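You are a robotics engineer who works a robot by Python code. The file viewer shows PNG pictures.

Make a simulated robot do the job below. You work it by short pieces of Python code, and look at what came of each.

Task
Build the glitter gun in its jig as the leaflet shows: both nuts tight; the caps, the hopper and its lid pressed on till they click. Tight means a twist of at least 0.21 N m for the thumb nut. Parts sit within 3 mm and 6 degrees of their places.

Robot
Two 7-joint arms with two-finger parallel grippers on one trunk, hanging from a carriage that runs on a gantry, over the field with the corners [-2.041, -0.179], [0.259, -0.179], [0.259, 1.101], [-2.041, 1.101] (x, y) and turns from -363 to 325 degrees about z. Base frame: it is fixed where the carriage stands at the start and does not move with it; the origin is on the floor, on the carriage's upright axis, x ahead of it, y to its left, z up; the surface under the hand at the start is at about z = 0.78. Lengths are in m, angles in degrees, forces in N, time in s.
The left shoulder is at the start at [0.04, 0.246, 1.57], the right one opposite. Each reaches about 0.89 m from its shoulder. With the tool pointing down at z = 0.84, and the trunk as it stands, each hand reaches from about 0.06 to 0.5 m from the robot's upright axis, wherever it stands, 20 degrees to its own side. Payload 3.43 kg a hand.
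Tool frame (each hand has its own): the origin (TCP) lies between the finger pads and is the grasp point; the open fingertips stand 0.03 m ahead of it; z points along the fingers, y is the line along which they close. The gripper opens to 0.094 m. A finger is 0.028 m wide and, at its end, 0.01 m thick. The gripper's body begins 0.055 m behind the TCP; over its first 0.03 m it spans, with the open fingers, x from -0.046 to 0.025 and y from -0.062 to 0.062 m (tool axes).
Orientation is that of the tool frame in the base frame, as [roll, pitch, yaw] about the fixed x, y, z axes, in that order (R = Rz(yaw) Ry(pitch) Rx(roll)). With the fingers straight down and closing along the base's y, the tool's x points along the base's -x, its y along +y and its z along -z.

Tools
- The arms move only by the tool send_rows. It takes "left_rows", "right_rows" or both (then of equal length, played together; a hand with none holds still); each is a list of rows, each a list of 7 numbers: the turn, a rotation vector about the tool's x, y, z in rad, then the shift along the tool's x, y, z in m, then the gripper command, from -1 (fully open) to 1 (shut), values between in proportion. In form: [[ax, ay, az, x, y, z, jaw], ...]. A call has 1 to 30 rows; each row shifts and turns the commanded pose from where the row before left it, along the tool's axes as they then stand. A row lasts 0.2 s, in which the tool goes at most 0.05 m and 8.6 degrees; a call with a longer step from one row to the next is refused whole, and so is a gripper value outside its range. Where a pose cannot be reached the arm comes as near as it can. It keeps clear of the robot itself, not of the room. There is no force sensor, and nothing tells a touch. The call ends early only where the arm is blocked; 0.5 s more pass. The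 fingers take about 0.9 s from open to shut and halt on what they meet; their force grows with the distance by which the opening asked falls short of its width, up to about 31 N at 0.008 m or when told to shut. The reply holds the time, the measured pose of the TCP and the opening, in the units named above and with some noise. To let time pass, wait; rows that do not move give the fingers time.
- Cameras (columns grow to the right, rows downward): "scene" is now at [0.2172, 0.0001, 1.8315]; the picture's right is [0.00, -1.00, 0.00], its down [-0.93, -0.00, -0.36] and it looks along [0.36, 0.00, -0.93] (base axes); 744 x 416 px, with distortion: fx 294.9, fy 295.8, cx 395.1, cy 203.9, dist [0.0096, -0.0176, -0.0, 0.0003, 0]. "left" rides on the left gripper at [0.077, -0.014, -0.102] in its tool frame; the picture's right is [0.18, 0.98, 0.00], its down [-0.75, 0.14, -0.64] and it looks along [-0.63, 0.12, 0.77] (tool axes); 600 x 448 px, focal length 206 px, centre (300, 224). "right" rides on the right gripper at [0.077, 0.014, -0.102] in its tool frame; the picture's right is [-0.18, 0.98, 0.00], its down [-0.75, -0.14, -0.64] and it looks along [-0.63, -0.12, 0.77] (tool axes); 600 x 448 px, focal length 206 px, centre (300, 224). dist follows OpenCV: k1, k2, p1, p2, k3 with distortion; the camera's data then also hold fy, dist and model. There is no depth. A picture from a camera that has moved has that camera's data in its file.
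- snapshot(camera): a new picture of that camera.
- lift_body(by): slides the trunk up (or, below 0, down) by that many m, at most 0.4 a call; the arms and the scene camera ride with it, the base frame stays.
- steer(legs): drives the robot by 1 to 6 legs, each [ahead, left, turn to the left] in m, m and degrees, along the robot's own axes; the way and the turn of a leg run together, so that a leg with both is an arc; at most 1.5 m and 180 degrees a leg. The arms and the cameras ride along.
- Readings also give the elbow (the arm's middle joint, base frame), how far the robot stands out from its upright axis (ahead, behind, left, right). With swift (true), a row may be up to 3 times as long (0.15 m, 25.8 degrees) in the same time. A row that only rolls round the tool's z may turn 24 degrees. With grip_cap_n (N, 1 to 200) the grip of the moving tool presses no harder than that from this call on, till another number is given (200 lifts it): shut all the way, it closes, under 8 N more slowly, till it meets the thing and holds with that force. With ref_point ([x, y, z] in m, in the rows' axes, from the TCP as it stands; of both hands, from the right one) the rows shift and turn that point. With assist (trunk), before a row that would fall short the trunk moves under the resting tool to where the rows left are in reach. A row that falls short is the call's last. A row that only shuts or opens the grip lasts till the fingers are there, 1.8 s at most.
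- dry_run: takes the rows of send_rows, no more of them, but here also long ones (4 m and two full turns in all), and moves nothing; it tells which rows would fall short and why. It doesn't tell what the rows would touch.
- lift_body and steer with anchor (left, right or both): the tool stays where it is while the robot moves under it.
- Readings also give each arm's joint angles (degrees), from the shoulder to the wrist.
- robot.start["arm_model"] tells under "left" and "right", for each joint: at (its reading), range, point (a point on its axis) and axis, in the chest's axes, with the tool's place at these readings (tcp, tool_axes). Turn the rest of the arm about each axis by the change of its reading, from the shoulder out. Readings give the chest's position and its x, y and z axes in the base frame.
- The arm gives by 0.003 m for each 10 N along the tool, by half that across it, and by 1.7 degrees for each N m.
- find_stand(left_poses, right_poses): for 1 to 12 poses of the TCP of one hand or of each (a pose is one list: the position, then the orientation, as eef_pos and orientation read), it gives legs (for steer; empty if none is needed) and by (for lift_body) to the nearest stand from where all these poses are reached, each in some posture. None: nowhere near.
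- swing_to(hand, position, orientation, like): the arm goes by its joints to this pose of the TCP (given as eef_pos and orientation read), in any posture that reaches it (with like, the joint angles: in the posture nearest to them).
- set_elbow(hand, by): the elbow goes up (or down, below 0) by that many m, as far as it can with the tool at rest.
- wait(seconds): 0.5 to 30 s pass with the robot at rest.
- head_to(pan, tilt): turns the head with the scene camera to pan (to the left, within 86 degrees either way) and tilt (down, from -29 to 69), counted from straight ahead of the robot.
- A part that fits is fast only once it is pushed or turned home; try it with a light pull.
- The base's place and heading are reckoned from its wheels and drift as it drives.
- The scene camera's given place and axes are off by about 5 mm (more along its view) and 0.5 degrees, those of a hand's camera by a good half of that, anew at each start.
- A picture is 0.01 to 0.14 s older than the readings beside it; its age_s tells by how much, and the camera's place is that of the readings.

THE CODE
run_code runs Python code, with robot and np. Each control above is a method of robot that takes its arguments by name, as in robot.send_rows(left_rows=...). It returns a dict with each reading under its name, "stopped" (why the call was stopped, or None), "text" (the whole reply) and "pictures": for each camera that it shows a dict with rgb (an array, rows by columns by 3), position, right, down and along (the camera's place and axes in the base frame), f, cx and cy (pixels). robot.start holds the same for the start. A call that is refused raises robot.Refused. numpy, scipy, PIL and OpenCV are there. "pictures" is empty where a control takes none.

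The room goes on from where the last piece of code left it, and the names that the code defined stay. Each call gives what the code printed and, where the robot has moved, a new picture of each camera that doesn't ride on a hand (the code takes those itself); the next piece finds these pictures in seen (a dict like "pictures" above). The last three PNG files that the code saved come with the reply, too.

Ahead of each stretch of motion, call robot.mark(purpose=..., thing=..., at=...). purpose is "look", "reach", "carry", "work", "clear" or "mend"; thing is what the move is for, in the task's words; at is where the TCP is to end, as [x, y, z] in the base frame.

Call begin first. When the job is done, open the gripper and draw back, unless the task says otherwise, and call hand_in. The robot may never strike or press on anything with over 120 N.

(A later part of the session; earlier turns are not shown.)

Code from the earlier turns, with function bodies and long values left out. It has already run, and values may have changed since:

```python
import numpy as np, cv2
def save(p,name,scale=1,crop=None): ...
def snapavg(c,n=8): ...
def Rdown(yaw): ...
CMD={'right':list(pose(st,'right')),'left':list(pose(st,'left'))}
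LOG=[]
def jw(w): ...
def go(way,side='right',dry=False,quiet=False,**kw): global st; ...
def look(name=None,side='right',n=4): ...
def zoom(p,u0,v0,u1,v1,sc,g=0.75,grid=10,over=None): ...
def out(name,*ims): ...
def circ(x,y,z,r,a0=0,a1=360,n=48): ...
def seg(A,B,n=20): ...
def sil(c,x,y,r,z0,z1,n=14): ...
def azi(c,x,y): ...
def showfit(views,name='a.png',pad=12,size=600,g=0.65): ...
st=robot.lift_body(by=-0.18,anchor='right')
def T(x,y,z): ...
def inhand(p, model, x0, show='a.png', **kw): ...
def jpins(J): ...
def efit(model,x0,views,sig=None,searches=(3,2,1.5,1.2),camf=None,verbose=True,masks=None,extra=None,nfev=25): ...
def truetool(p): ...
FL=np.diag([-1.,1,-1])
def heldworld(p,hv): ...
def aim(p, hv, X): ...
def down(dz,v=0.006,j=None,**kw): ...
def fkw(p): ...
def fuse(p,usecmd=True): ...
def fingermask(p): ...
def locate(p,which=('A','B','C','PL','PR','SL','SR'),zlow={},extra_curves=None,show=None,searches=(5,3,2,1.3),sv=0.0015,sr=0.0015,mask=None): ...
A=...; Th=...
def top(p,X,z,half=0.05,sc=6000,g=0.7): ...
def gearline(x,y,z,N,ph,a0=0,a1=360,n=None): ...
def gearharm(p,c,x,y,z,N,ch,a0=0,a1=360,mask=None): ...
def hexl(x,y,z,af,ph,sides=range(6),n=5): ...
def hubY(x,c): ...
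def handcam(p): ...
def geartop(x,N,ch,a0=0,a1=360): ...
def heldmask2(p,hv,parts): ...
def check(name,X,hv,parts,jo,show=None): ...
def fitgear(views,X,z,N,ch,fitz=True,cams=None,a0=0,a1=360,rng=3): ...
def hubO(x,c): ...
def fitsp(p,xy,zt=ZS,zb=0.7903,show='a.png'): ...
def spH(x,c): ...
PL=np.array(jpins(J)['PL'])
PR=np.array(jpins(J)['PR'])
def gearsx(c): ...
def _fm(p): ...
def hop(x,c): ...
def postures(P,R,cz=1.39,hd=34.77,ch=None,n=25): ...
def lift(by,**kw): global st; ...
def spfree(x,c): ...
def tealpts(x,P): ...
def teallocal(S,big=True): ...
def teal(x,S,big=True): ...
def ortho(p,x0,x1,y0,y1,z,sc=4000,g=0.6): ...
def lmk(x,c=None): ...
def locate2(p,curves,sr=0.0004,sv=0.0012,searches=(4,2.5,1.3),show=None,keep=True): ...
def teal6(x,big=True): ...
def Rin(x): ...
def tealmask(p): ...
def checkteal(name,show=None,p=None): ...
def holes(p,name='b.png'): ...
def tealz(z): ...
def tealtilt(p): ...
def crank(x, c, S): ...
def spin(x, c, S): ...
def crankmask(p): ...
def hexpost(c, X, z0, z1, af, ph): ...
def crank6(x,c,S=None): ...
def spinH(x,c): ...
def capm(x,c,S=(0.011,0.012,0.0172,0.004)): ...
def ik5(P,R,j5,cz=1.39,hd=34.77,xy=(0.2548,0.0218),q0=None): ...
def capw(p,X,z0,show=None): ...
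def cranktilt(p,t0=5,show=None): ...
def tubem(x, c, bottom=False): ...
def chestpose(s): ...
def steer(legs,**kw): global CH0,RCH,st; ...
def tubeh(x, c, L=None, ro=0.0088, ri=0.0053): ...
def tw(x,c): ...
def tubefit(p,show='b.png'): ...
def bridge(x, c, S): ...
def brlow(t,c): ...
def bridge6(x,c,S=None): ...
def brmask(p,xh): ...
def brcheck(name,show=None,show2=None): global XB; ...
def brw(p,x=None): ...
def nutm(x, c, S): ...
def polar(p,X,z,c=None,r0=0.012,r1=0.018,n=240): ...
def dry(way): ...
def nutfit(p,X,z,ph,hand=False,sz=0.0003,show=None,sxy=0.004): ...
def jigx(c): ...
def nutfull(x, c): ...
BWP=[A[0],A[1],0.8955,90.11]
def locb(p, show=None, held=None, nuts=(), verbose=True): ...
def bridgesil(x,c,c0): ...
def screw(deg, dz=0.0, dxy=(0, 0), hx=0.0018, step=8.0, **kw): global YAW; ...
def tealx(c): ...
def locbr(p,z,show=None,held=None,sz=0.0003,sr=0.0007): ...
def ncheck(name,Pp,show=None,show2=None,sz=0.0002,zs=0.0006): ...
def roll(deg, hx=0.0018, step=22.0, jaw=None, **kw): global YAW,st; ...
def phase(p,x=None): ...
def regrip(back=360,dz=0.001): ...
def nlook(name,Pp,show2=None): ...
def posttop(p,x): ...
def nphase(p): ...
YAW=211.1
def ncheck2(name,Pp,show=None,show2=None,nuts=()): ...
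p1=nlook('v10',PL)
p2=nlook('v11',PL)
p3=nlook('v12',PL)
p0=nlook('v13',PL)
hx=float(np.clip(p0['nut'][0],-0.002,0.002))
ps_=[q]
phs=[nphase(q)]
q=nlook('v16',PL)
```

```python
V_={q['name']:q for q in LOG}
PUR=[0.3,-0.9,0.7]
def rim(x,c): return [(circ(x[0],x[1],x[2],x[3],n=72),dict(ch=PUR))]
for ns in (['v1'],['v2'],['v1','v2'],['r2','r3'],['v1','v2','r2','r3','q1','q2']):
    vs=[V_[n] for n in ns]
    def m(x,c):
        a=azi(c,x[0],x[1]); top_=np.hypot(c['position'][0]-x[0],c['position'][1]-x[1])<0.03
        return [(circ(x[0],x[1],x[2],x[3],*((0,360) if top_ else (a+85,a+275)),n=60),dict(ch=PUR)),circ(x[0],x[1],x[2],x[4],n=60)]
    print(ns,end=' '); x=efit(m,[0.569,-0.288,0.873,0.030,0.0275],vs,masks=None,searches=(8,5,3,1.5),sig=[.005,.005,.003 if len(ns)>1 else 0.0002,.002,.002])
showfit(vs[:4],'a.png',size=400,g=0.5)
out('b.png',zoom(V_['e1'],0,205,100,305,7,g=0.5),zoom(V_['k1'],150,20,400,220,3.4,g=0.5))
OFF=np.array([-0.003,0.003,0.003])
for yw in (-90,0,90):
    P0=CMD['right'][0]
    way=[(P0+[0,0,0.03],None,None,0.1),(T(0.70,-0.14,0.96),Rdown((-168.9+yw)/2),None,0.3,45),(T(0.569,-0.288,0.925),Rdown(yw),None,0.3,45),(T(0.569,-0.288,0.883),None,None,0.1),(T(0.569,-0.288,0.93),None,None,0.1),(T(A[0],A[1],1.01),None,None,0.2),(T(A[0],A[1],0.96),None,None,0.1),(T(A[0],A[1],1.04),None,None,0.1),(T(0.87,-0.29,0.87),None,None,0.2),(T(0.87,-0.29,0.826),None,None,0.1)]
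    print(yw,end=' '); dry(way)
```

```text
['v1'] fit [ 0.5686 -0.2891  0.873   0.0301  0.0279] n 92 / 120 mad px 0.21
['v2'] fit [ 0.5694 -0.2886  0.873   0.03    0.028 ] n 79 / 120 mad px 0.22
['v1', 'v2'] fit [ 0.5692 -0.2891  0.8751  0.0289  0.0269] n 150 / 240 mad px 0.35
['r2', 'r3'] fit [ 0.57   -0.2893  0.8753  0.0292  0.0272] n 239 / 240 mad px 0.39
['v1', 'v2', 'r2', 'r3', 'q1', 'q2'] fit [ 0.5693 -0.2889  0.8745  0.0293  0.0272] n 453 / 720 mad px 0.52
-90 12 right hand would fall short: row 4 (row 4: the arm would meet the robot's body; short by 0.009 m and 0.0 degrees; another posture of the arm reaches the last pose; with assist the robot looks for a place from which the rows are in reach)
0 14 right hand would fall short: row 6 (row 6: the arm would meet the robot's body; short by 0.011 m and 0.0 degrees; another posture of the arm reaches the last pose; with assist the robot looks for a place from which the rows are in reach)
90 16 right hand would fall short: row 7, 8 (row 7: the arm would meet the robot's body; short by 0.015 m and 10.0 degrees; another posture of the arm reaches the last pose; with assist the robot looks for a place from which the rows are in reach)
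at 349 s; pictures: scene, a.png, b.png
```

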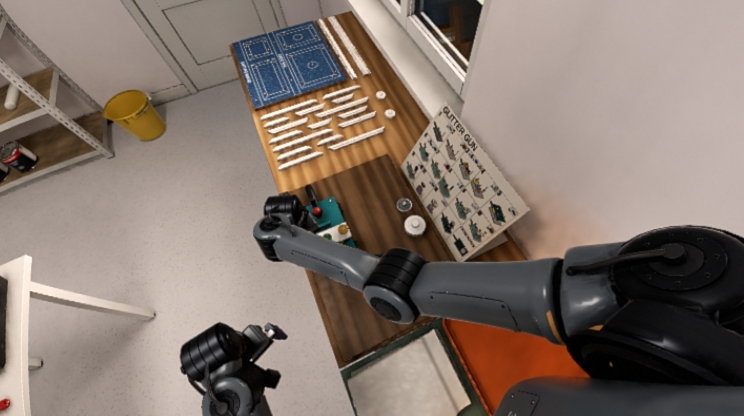

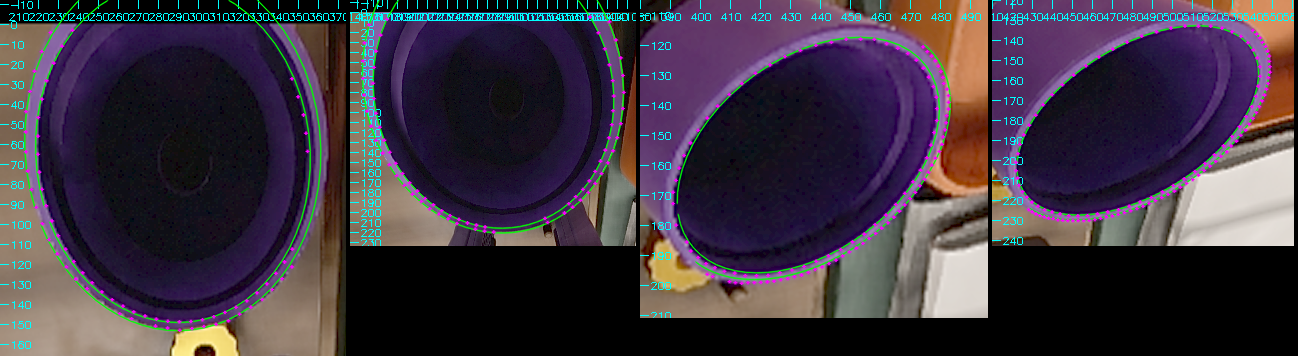

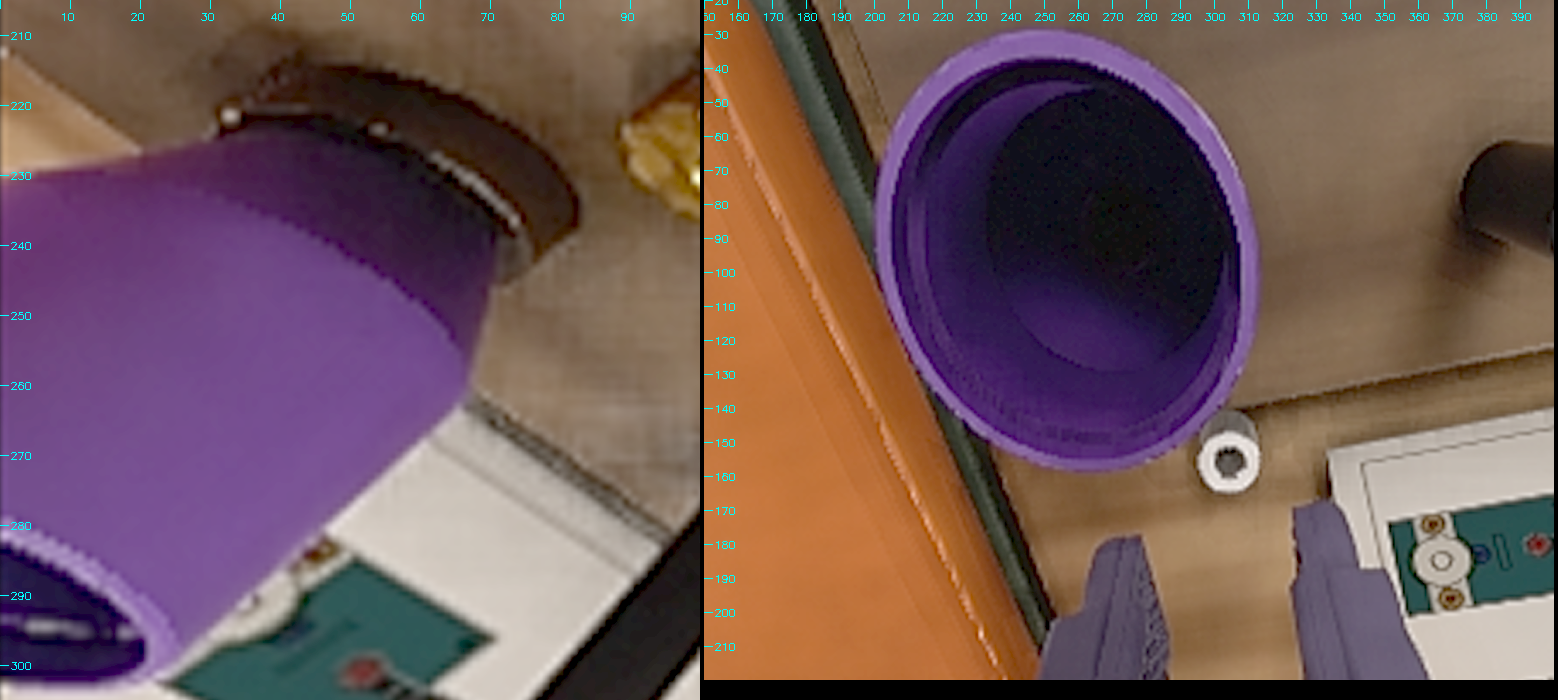

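```python
robot.mark(purpose='clear',thing='second thumb nut',at=[PL[0],PL[1],0.968])
P0=CMD['right'][0].copy()
go([(P0,None,jw(0.05)),(P0,None,None)],quiet=True); lift(0.04)
p=look('w0',n=8); locb(p,'b.png',nuts=[(PR,0.912),(PL,0.912)],sr=0.0007)
for Pp in(PL,PR): efit(lambda x,c:nutfull([Pp[0],Pp[1],x[0],x[1],0.0097],c),[0.911,17],[p],masks=[_fm(p)],searches=(3,2,1.2),sig=[.005,10])
OFF=np.array([-0.003,0.003,0.003])
for yw in (-90,0,90):
    P0=CMD['right'][0]
    way=[(T(0.70,-0.14,0.96),Rdown((-168.9+yw)/2),None,0.3,45),(T(0.569,-0.288,0.925),Rdown(yw),None,0.3,45),(T(0.569,-0.288,0.883),None,None,0.1),(T(0.569,-0.288,0.93),None,None,0.1),(T(A[0],A[1],1.01),None,None,0.2),(T(A[0],A[1],0.96),None,None,0.1),(T(A[0],A[1],1.04),None,None,0.1),(T(0.87,-0.29,0.87),None,None,0.2),(T(0.87,-0.29,0.826),None,None,0.1)]
    print(yw,end=' '); dry(way)
```

```text
lift None chest [0.2513, -0.1, 1.489] tcp [0.8348, 0.0384, 0.9684] err [-4.1  2.7  2.2] [40.2, -18.7, 2.5, 38.2, 56.4, -71.3, 149.3]
w0 cam in cmd [  73.9   10.4 -103.3] in meas [  77.    13.5 -101.4]
locb [0.02 0.02 0.09] [-1.64  0.62 -0.63] bridge [-1.34 -0.79 -0.37  0.08] n 196 mad 0.18 tool [0.8332 0.04   0.9673] -cmd [-5.7  4.3  1.1]
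fit [ 0.9117 19.4958] n 146 / 150 mad px 0.33
fit [ 0.9108 16.3845] n 147 / 150 mad px 0.45
-90 11 right hand would fall short: row 2 (row 2: the arm would meet the robot's body; short by 0.008 m and 1.0 degrees; another posture of the arm reaches the last pose; with assist the robot looks for a place from which the rows are in reach)
0 13 every row is in reach
90 15 every row is in reach
at 351 s; pictures: scene, b.png
```

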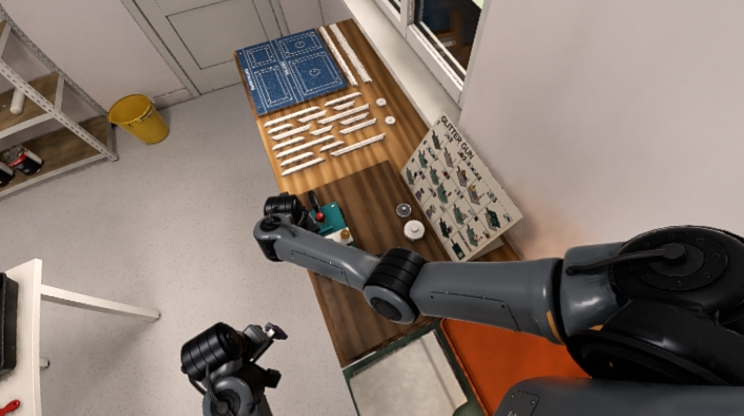

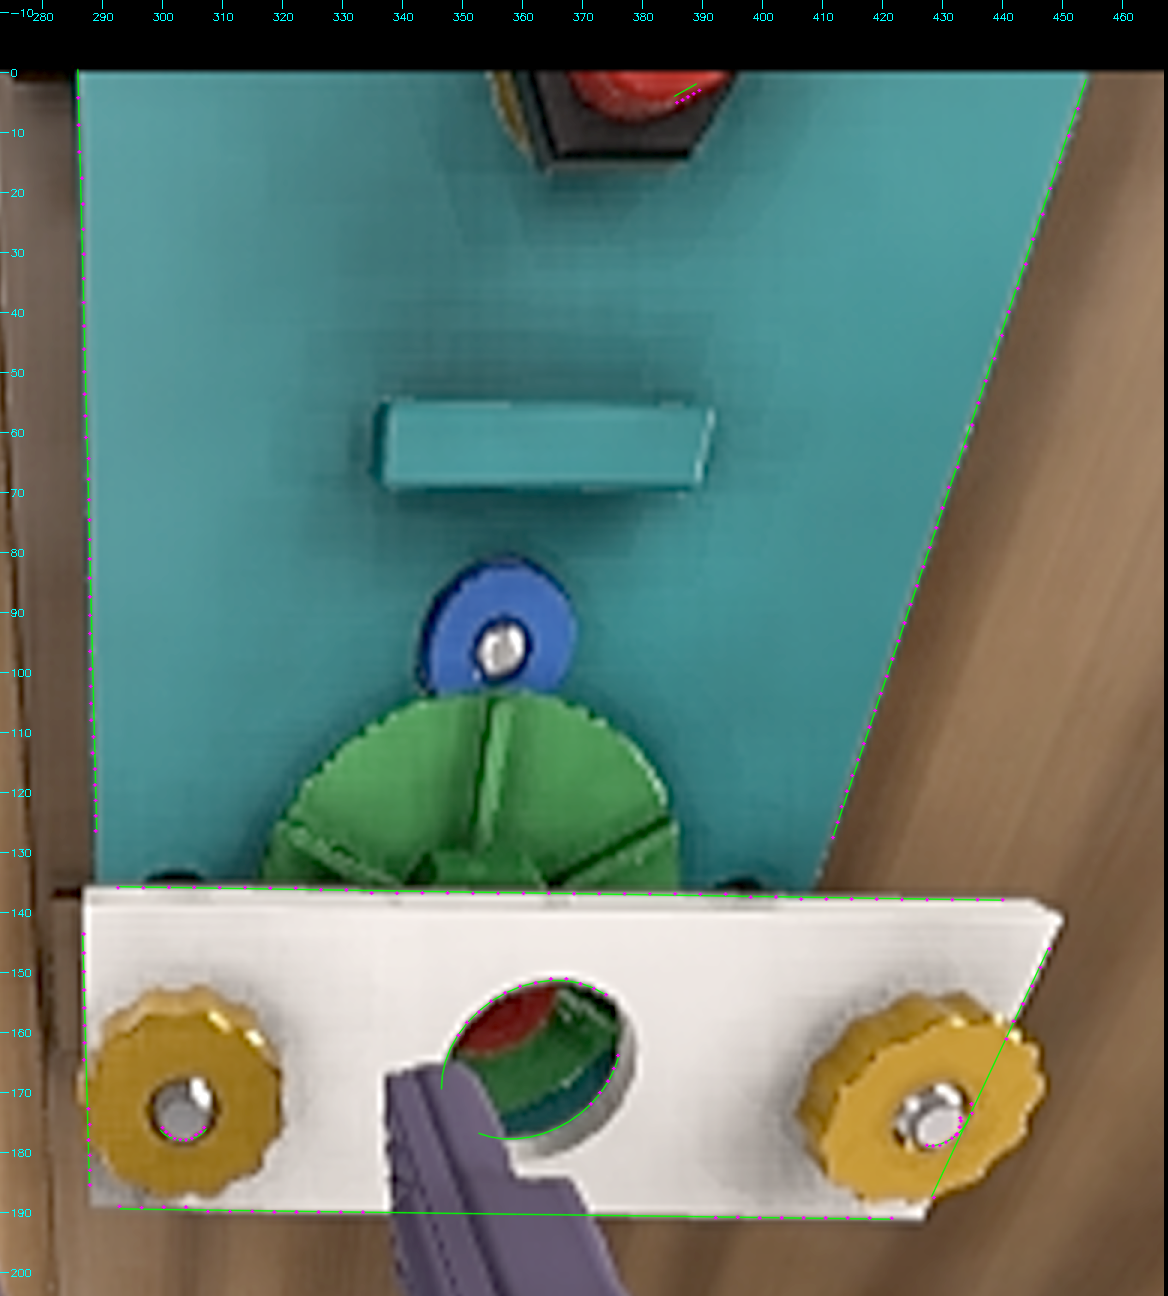

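```python
HP_=np.array([0.5693,-0.2889,0.8748]); RH=Rdown(0.0); YAW=0.0
robot.mark(purpose='reach',thing='purple hopper',at=[HP_[0],HP_[1],0.88])
way=[(T(0.70,-0.14,0.96),Rdown(-84.45),jw(0.076)),(T(HP_[0],HP_[1],0.922),RH,None)]
o=go(way+[(T(HP_[0],HP_[1],0.879),RH,None)],dry=True)
HS=[0.0292,0.0272,0.05]
def hopm(x,c,S=None):
    # x: rim centre x,y,z ; offset of the cylinder's lower edge dx,dy
    S=HS if S is None else S
    t=np.array(x[:3]); b=t+[x[3],x[4],-S[2]]; a=azi(c,t[0],t[1])
    st_=sil(c,t[0],t[1],S[0],t[2],t[2],1); sb=sil(c,b[0],b[1],S[0],b[2],b[2],1)
    o=[(circ(*t,S[0],a+80,a+280,48),dict(ch=PUR)),(circ(*t,S[0],a-60,a+60,30),dict(ch=[0.4,0.3,0.5])),(circ(*t,S[1],n=64),dict(ch=[0.4,0.3,0.5])),(circ(*b,S[0],a-55,a+55,30),dict(ch=PUR))]
    o+=[(seg(u[0]*.93+v[0]*.07,u[0]*.05+v[0]*.95,20),dict(ch=PUR)) for u,v in zip(st_,sb)]
    return o
if 'every row' in o['text']:
    go(way); p=look('w1',n=6); fuse(p); save(p,'h.png',2)
    x=efit(lambda x,c:hopm([*x[:3],0,0],c,[x[3],x[4],x[5]]),[*HP_,0.0292,0.0272,0.05],[p],masks=[_fm(p)],searches=(8,5,3,1.5),sig=[.005,.005,.0005,.001,.001,.01]); showfit([p],'a.png',size=900,g=0.5)
```

```text
23 rows: every row is in reach
t 355.9 pos [ 0.5667 -0.2893  0.9237] err mm [-5.6  2.6  4.7] rot err [0.3 0.1 0.3] w 0.0758 q [-34.4, -10.6, 20.0, 117.4, -21.2, -81.2, 23.1] chest z 1.4897
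w1 cam in cmd [  84.    16.5 -105.1] in meas [  78.5   14.8 -100.2]
fused [ 0.5667 -0.2889  0.9225] spread [1.3 0.3 0.5]
fit [ 0.5685 -0.288   0.8748  0.0298  0.0272  0.0476] n 208 / 212 mad px 0.15
at 356 s; pictures: scene, h.png, a.png
```

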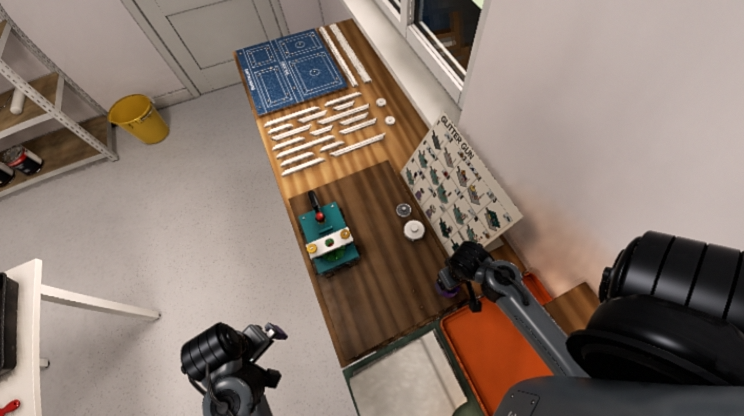

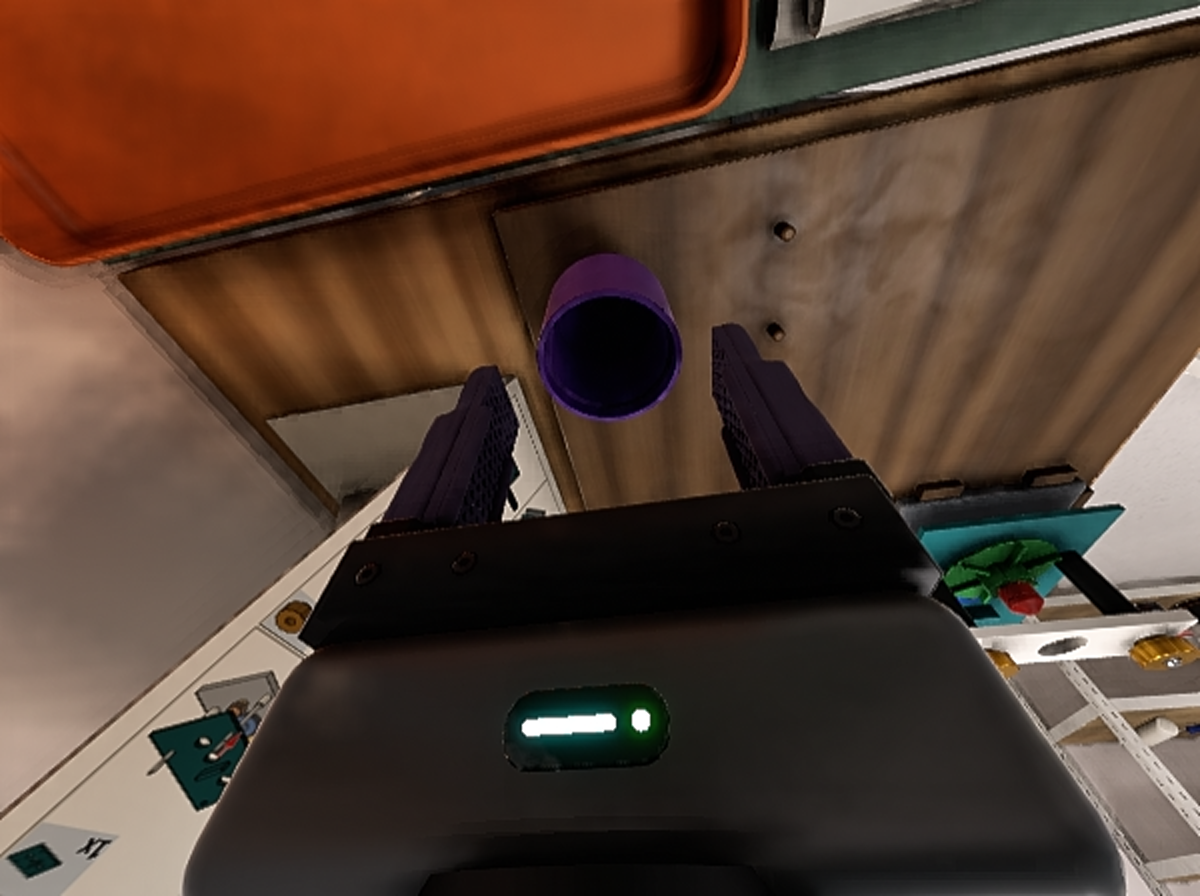

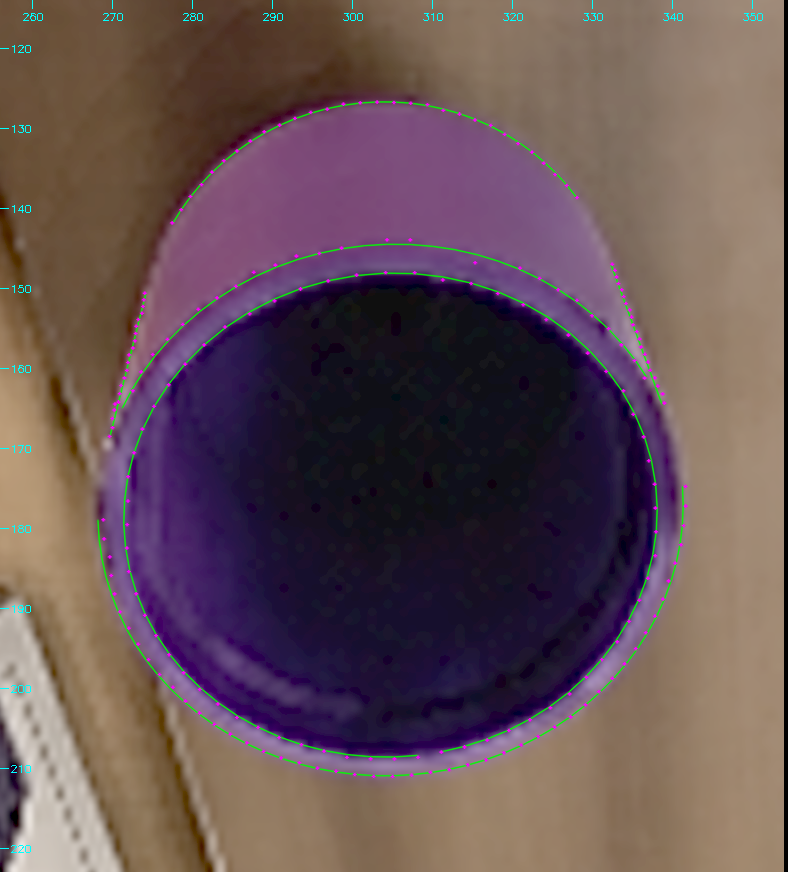

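```python
HP_=x[:3].copy(); HS=[x[3],x[4],x[5]]
go([(T(HP_[0],HP_[1],0.879),RH,None,0.022)])
p=look('w2',n=8); fuse(p)
V_={q['name']:q for q in LOG}
for R_ in (0.0295,0.030):
    for n in('w1','w2'):
        q=V_[n]; print(R_,n,end=' '); x=efit(lambda x,c:hopm([*x[:3],0,0],c,[R_,x[3],x[4]]),[*HP_,0.0272,0.048],[q],masks=[_fm(q)],searches=(4,3,1.5),sig=[.005,.005,.005,.001,.01])
showfit([p],'a.png',size=900,g=0.5)
HS=[0.030,x[3],x[4]]
xh=inhand(p,hopm,[0,0,-0.005,0,0],masks=[_fm(p)],searches=(4,3,1.5),sig=[.004,.004,.004,.002,.002],show=None)
```

```text
t 356.7 pos [ 0.5692 -0.2866  0.8794] err mm [-4.9  4.3  3.9] rot err [0.1 0.  0.1] w 0.0758 q [-33.2, -4.2, 15.8, 108.9, -21.0, -75.0, 29.6] chest z 1.4883
w2 cam in cmd [  81.2   18.5 -106.4] in meas [  76.3   14.5 -102.5]
fused [ 0.5697 -0.2868  0.879 ] spread [0.4 0.6 0.8]
0.0295 w1 fit [ 0.5676 -0.2878  0.8765  0.0269  0.047 ] n 208 / 212 mad px 0.16
0.0295 w2 fit [ 0.5676 -0.2874  0.8757  0.027   0.0472] n 182 / 212 mad px 0.17
0.03 w1 fit [ 0.5689 -0.288   0.874   0.0274  0.0478] n 208 / 212 mad px 0.15
0.03 w2 fit [ 0.5688 -0.2876  0.8739  0.0274  0.048 ] n 182 / 212 mad px 0.17
fit [-0.0009 -0.0008 -0.005   0.0001 -0.    ] n 182 / 212 mad px 0.17
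at 357 s; pictures: scene, a.png
```

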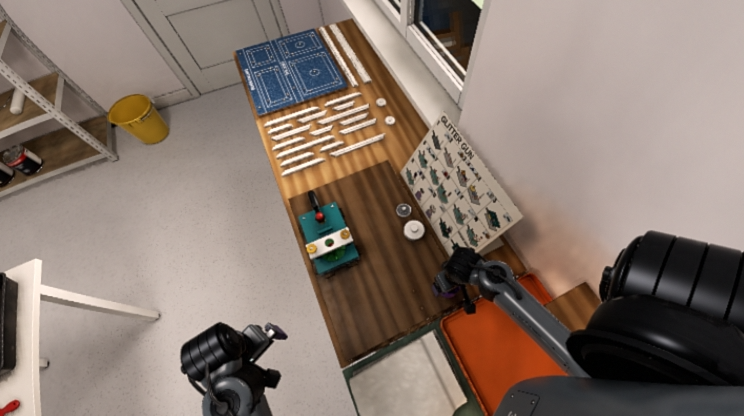

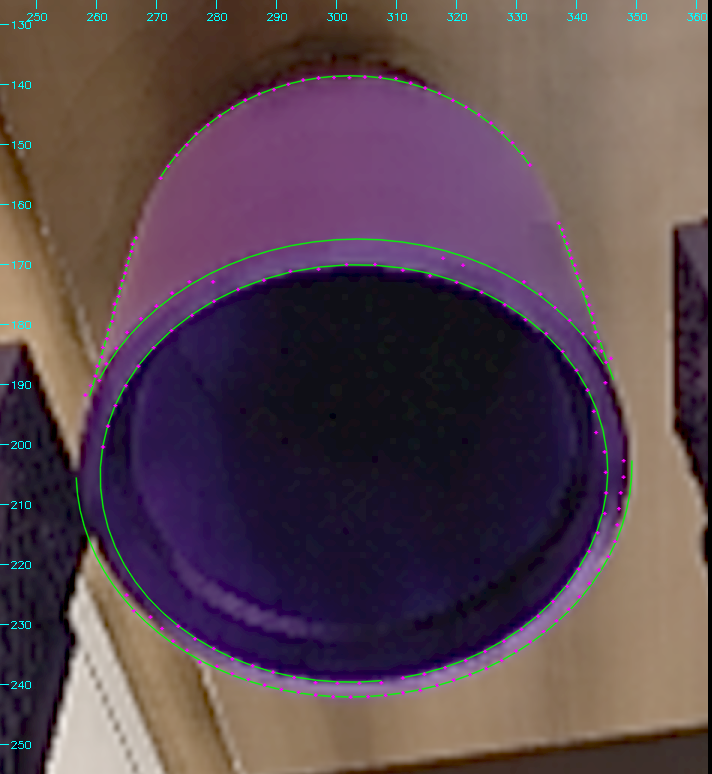

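```python
P1=CMD['right'][0]+[-0.0006,-0.0008,0]
go([(P1,None,1.0),(P1,None,1.0)])
p=look('w3',n=6); fuse(p)
xh=inhand(p,hopm,[0,0,-0.005,0,0],masks=[_fm(p)],searches=(4,3,1.5),sig=[.004,.004,.004,.002,.002],show=None)
if abs(st['right_gripper_width']-0.059)<0.002:
    robot.mark(purpose='carry',thing='purple hopper',at=[A[0],A[1],0.975])
    go([(CMD['right'][0]+[0,0,0.028],None,None,0.014)])
    p=look('w4',n=6); fuse(p)
    xh=inhand(p,hopm,xh,masks=[_fm(p)],searches=(4,3,1.5),sig=[.004,.004,.004,.002,.002],show=None); showfit([p],'a.png',size=900,g=0.5)
    ps=snapavg('scene',6); out('b.png',zoom(ps,420,255,480,315,12,g=0.6))
# hopper's neck from the leaflet's part picture
out('c.png',zoom(V_['t1'],90,145,145,200,14,g=0.8))
```

```text
t 358.1 pos [ 0.5692 -0.2871  0.8793] err mm [-4.3  4.6  3.8] rot err [0.1 0.  0.1] w 0.0596 q [-33.2, -4.5, 16.2, 108.9, -21.2, -74.9, 29.4] chest z 1.4883
w3 cam in cmd [  81.7   17.  -106. ] in meas [  77.4   12.7 -102.2]
fused [ 0.5692 -0.2879  0.8788] spread [0.6 0.7 0.6]
fit [-0.0005 -0.     -0.0049  0.0001 -0.0001] n 143 / 212 mad px 0.15
t 359.0 pos [ 0.5699 -0.2869  0.9078] err mm [-3.6  4.8  4.3] rot err [0.1 0.1 0.1] w 0.0596 q [-33.6, -7.8, 18.7, 114.2, -23.6, -79.3, 28.2] chest z 1.4882
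w4 cam in cmd [  81.6   18.5 -107. ] in meas [  78.2   14.  -102.5]
fused [ 0.5695 -0.2872  0.9072] spread [0.8 0.9 1. ]
fit [-0.0006 -0.     -0.0048  0.0001 -0.0002] n 147 / 212 mad px 0.17
at 359 s; pictures: scene, a.png, b.png, c.png
```

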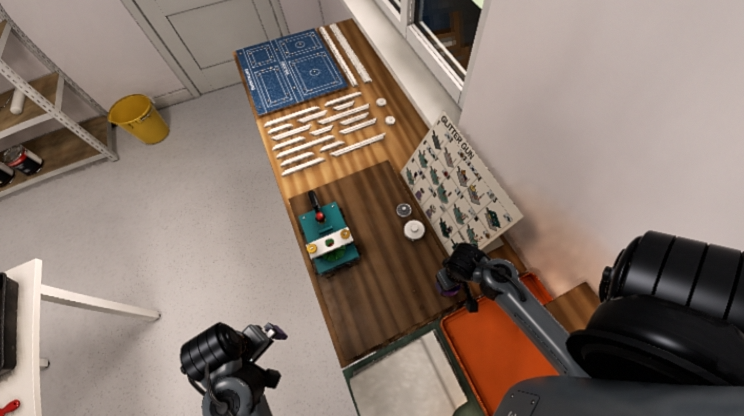

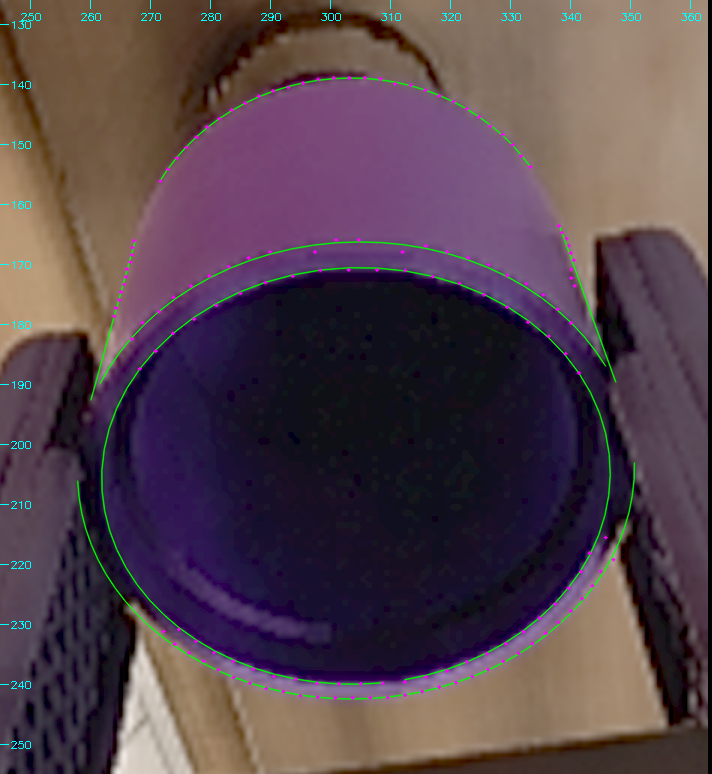

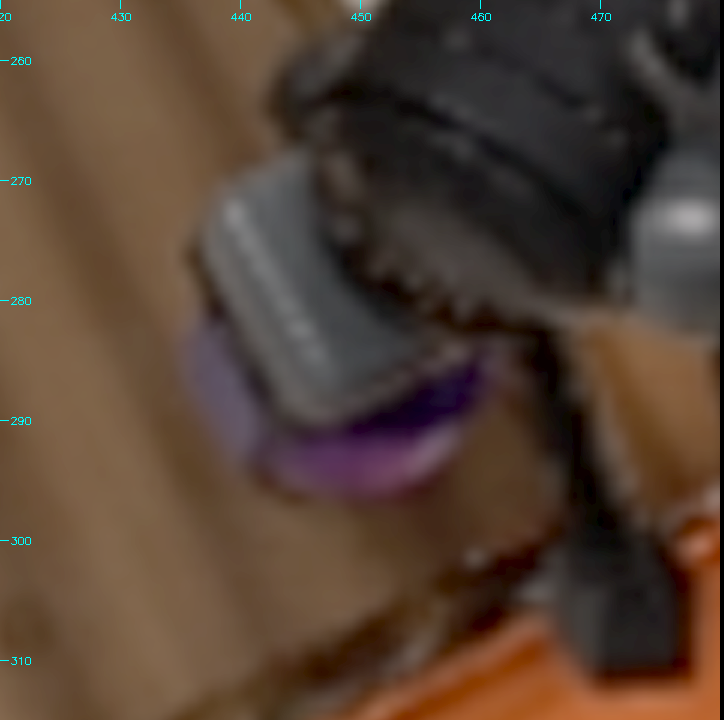

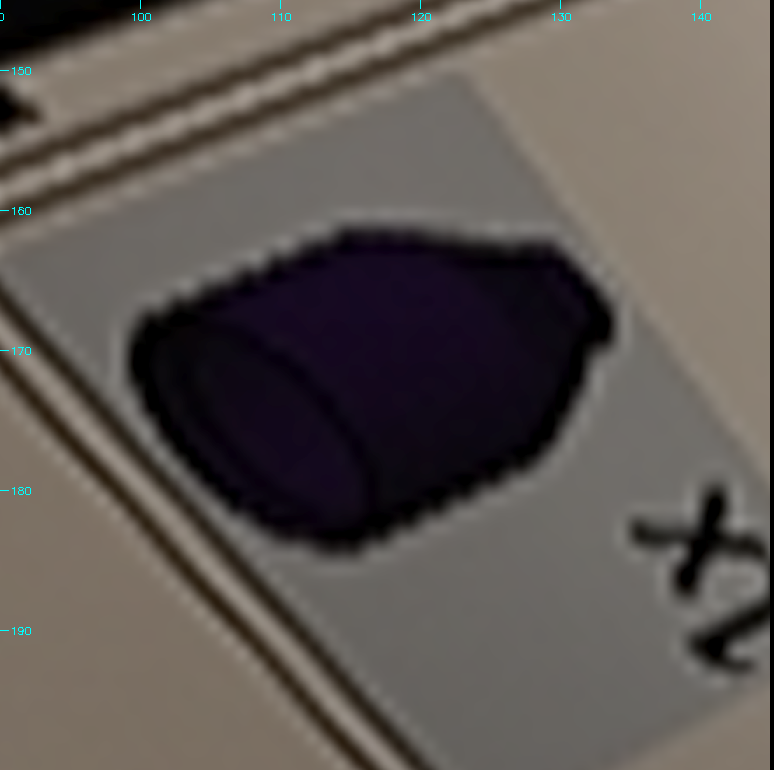

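```python
HH=0.0837
def neck(xh): return np.array([xh[0]+xh[3]*HH/HS[2],xh[1]+xh[4]*HH/HS[2],xh[2]-HH])
XH=xh.copy(); HV_=neck(XH); HOLE=np.array([A[0]-0.0005,A[1]-0.0008,0.8958])
OFF=np.array([-0.003,0.004,0.003])
hov=Th(HOLE+[0,0,0.007],RH,HV_)
way=[(hov+[-0.07,-0.05,0.022],RH,None),(hov+[-0.015,-0.005,0.018],RH,None),(hov+[0,0,0.006],RH,None),(hov,RH,None)]
o=go(way+[(hov-[0,0,0.03],RH,None)],dry=True)
HOPP=[(0.0305,HH-0.048,HH),(0.022,0.015,HH-0.048),(0.015,0,0.015)]
def hcheck(name,show=None,show2=None):
    global XH,HV_
    p=look(name,n=8)
    XH=inhand(p,hopm,XH,masks=[_fm(p)],searches=(3,2,1.3),sig=[.002,.002,.003,.001,.001],show=None)
    if show2: showfit([p],show2,size=900,g=0.5)
    HV_=neck(XH); locb(p,show,held=heldmask2(p,HV_,HOPP),nuts=[(PR,0.912),(PL,0.912)],sr=0.0007)
    hole=np.array([BWP[0]+p['br'][0],BWP[1]+p['br'][1],BWP[2]+p['br'][3]]); p['hole']=hole
    d=(heldworld(p,HV_)-hole)*1e3; Rt=truetool(p)[1]; ax=Rt@FL@np.array([-XH[3],-XH[4],HS[2]]); ax/=ax[2]
    print('neck - hole mm',np.round(d,2),'tilt deg',np.round(np.degrees(ax[:2]),2),'rim centre',np.round(heldworld(p,XH[:3]),4)); return p,d
if 'every row' in o['text']:
    go(way); p,d=hcheck('w5','b.png','a.png')
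```

```text
13 rows: every row is in reach
t 361.9 pos [ 0.833  -0.0134  0.9912] err mm [-4.6  3.9  2.9] rot err [0.1 0.  0.1] w 0.0596 q [24.3, -3.5, -5.8, 68.3, -10.4, -92.8, 41.9] chest z 1.4883
w5 cam in cmd [  80.6   19.1 -103.4] in meas [  76.    15.5 -100.5]
fit [-0.0004 -0.     -0.0049  0.0008 -0.0007] n 136 / 212 mad px 0.28
locb [-0.01  0.07  0.12] [ 1.17 -0.09  1.2 ] bridge [-0.33 -1.1  -0.28  0.8 ] n 187 mad 0.26 tool [ 0.8347 -0.012   0.9907] -cmd [-2.9  5.3  2.4]
neck - hole mm [0.8  0.97 5.73] tilt deg [-0.7   0.58] rim centre [ 0.8342 -0.012   0.9857]
at 362 s; pictures: scene, a.png, b.png
```

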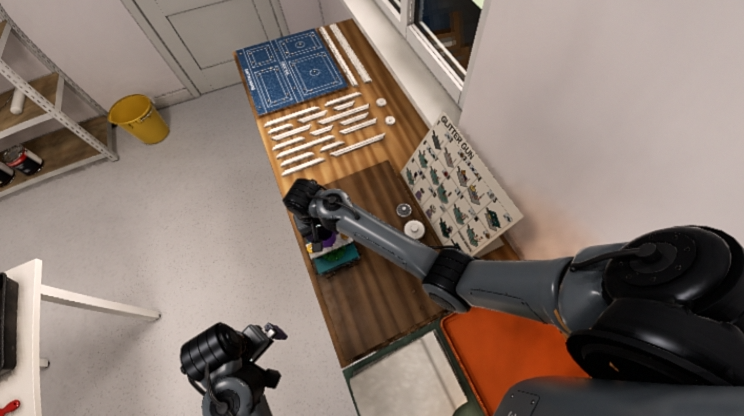

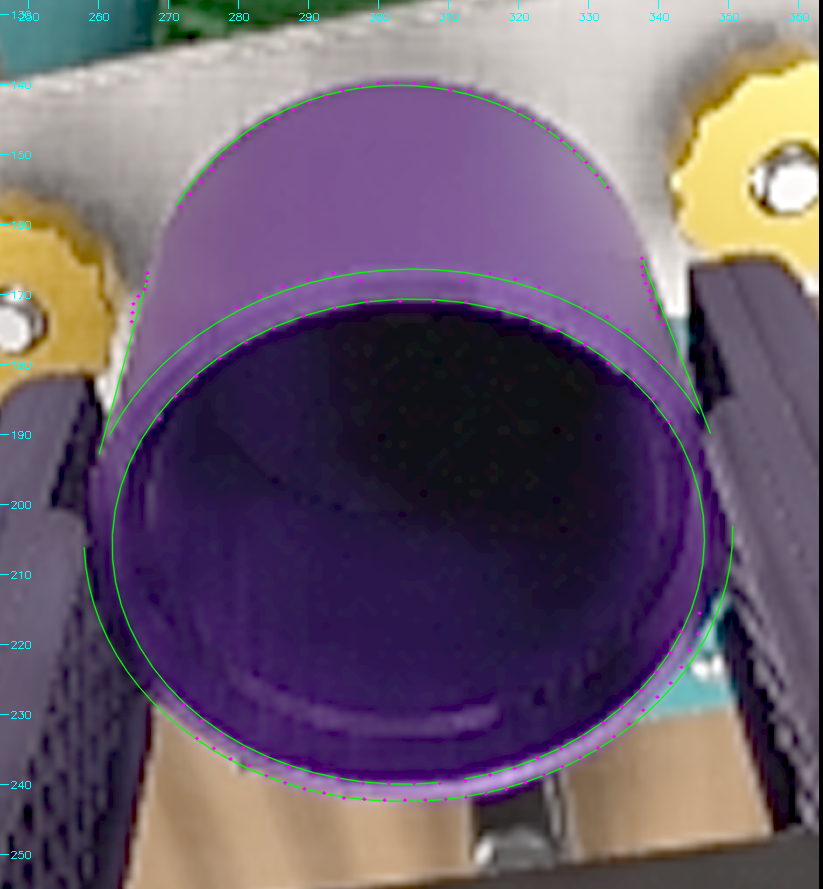

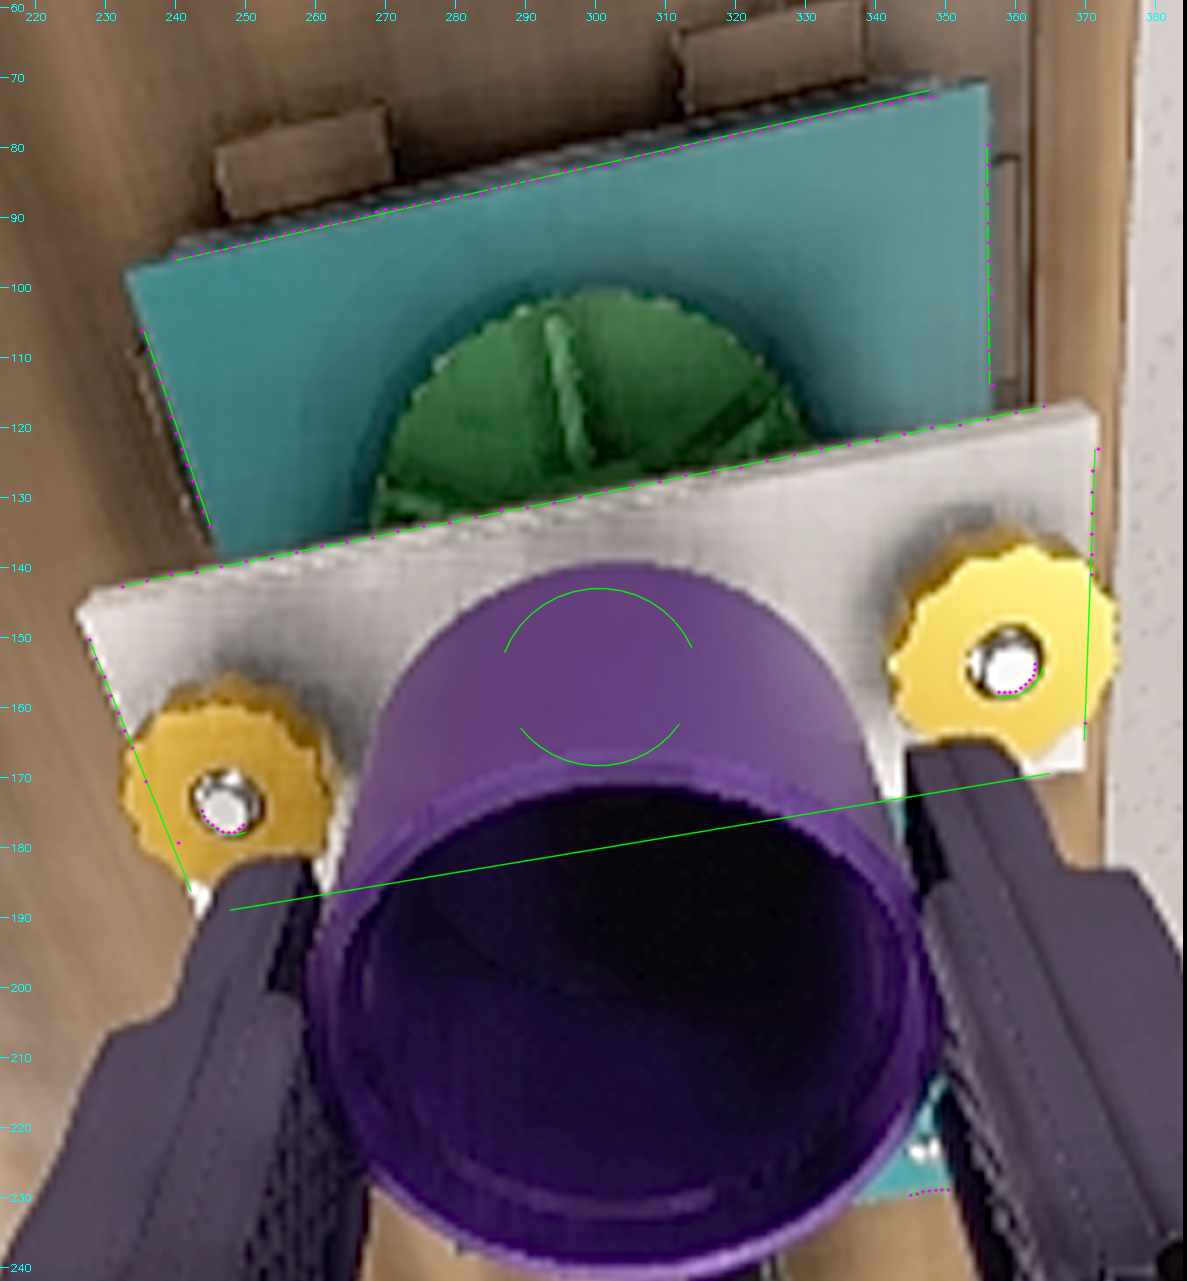

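```python
def hopm2(x,c): return [k[0] for k in hopm(x,c)]
V_={q['name']:q for q in LOG}
for n in('w2','w3','w4','w5'):
    x=inhand(V_[n],hopm2,[-0.0005,0,-0.0049,0,0],masks=[_fm(V_[n])],searches=(2,1.3),sig=[.002,.002,.003,.001,.001],show=None); print('   neck',np.round(neck(x)*1e3,2))
showfit([p],'a.png',size=900,g=0.8)
```

```text
fit [-0.0007 -0.0008 -0.0053  0.0001 -0.0002] n 182 / 212 mad px 0.27
   neck [ -0.56  -1.27 -88.98]
fit [-0.0005 -0.     -0.0049  0.0001 -0.0002] n 136 / 212 mad px 0.23
   neck [ -0.28  -0.4  -88.56]
fit [-0.0005 -0.     -0.0048  0.0002 -0.0002] n 139 / 212 mad px 0.21
   neck [ -0.25  -0.34 -88.52]
fit [-0.0004  0.     -0.0051  0.0002 -0.0002] n 140 / 212 mad px 0.26
   neck [ -0.07  -0.34 -88.77]
at 362 s; pictures: a.png
```

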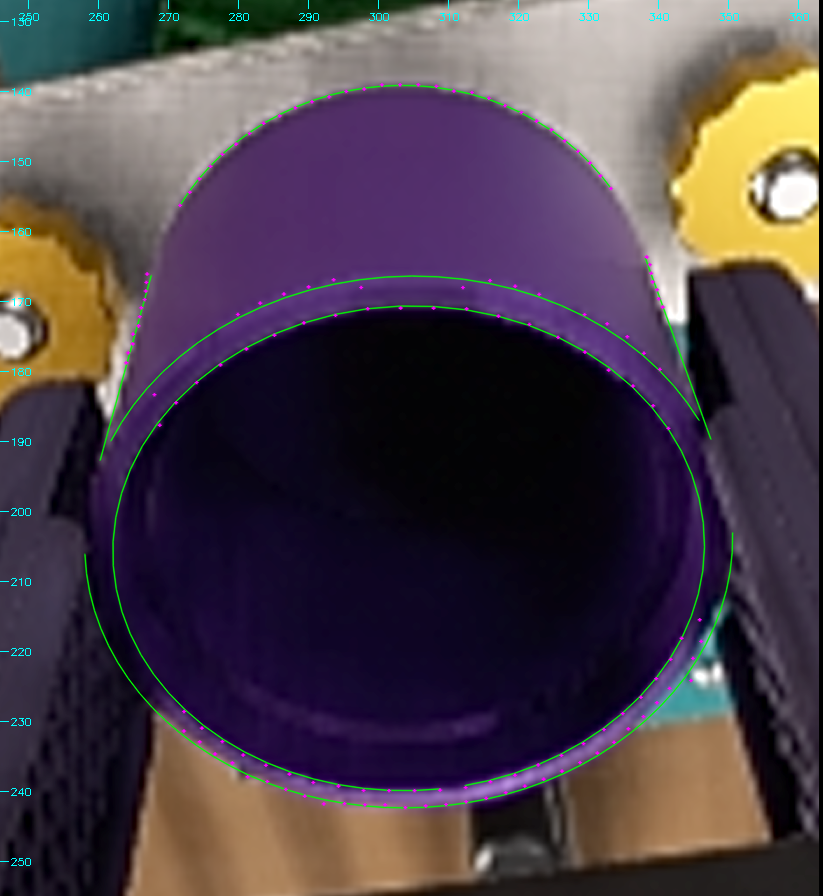

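```python
hopm_c=hopm
def hopm(x,c,S=None): return [k[0] for k in hopm_c(x,c,S)]
def neck(xh): return np.array([xh[0]+(xh[3]-0.0001)*HH/HS[2],xh[1]+(xh[4]+0.00012)*HH/HS[2],xh[2]-HH])
XH=x.copy(); HV_=neck(XH); print(HV_,(heldworld(p,HV_)-p['hole'])*1e3)
go([(aim(p,HV_,p['hole']+[0,0,0.002]),RH,None,0.003)])
p,d=hcheck('w6')
```

```text
[-0.0002493  -0.00013089 -0.08877464] [-0.43624506  2.0593015   5.59280057]
t 362.6 pos [ 0.8342 -0.0146  0.9868] err mm [-3.8  4.7  2.1] rot err [0.1 0.  0.1] w 0.0596 q [24.3, -3.3, -5.6, 67.8, -10.4, -92.4, 41.7] chest z 1.4883
w6 cam in cmd [  80.8   18.7 -104.3] in meas [  77.    14.3 -102.2]
fit [-0.0002  0.0001 -0.0053  0.0001 -0.0003] n 144 / 212 mad px 0.26
locb [-0.01  0.06  0.11] [ 1.28 -0.21  0.55] bridge [-0.52 -1.06 -0.25  1.02] n 190 mad 0.2 tool [ 0.835  -0.0144  0.9873] -cmd [-3.   5.   2.6]
neck - hole mm [ 0.05 -0.34  1.82] tilt deg [0.19 0.05] rim centre [ 0.8348 -0.0143  0.982 ]
at 363 s; pictures: scene
```

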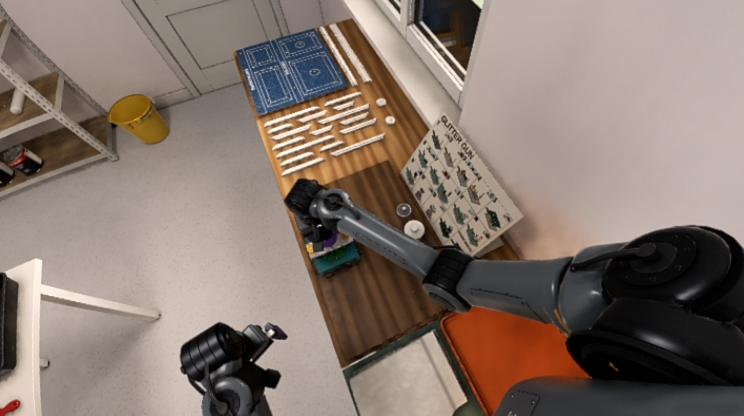

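```python
robot.mark(purpose='work',thing='purple hopper',at=[A[0],A[1]-0.001,0.976])
P0=CMD['right'][0]+[-0.0003,0.0002,0]
go([(P0-[0,0,0.001],RH,None),(P0-[0,0,0.009],RH,None,0.0027)])
p,d=hcheck('w7')
```

```text
t 363.8 pos [ 0.8343 -0.016   0.9785] err mm [-3.4  3.1  2.8] rot err [0.5 0.1 0.1] w 0.0596 q [24.2, -3.2, -5.5, 66.5, -10.4, -90.9, 41.5] chest z 1.4883
w7 cam in cmd [  80.3   17.1 -105. ] in meas [  77.1   15.  -101.9]
fit [-0.0003  0.     -0.0051  0.0001 -0.0003] n 135 / 212 mad px 0.28
locb [-0.01 -0.01  0.13] [ 1.35 -0.19 -0.48] bridge [-0.59 -0.86 -0.27  1.01] n 189 mad 0.2 tool [ 0.8353 -0.0152  0.9779] -cmd [-2.5  4.   2.2]
neck - hole mm [ 0.28 -0.91 -7.45] tilt deg [ 0.17 -0.26] rim centre [ 0.8349 -0.0151  0.9728]
at 364 s; pictures: scene
```

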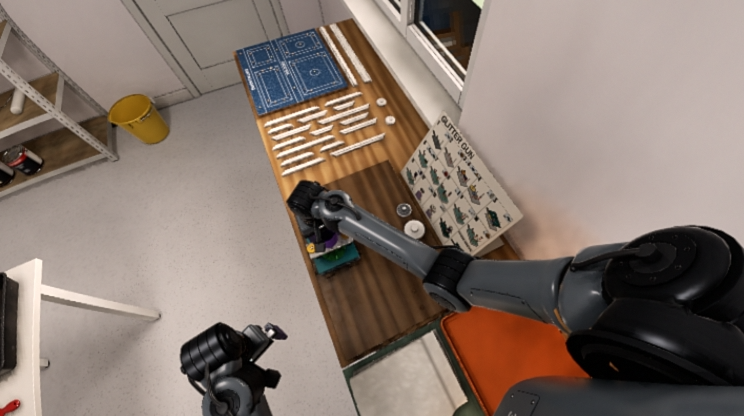

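```python
go([(CMD['right'][0]+[0,0.0006,-0.006],RH,None,0.0021)])
p,d=hcheck('w8')
```

```text
t 364.7 pos [ 0.8332 -0.0156  0.9734] err mm [-4.5  2.9  3.7] rot err [0.2 0.1 0.1] w 0.0596 q [24.5, -3.1, -6.1, 65.2, -10.1, -89.9, 41.7] chest z 1.4883
w8 cam in cmd [  80.2   17.8 -103.9] in meas [  75.8   15.4 -100. ]
fit [-0.0003  0.0001 -0.0052  0.0001 -0.0003] n 135 / 212 mad px 0.25
locb [-0.03 -0.    0.15] [ 0.66 -0.18  0.76] bridge [-0.54 -1.29 -0.22  0.21] n 193 mad 0.19 tool [ 0.8349 -0.0144  0.9722] -cmd [-2.9  4.1  2.6]
neck - hole mm [  0.01  -0.18 -12.35] tilt deg [0.1  0.07] rim centre [ 0.8346 -0.0143  0.9671]
at 365 s; pictures: scene
```

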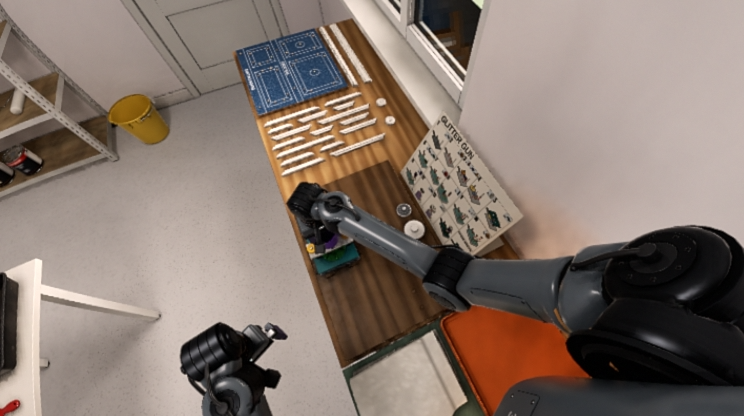

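```python
down(0.006,0.002)
p,d=hcheck('w9')
```

```text
t 365.4 pos [ 0.8354 -0.0144  0.9709] err mm [-2.3  4.1  7.2] rot err [0.2 0.2 0.1] w 0.0596 q [24.6, -3.1, -6.2, 64.8, -10.0, -89.7, 41.7] chest z 1.4885
w9 cam in cmd [  80.1   18.3 -110. ] in meas [  78.1   14.7 -102.5]
fit [-0.0004  0.     -0.005   0.0001 -0.0002] n 136 / 212 mad px 0.27
locb [-0.03 -0.03  0.15] [ 1.02  0.47 -0.13] bridge [-0.39 -1.   -0.23  0.6 ] n 195 mad 0.2 tool [ 0.8351 -0.0135  0.9713] -cmd [-2.6  5.   7.6]
neck - hole mm [ -0.21   0.21 -13.51] tilt deg [0.21 0.16] rim centre [ 0.8347 -0.0135  0.9663]
at 365 s; pictures: scene
```

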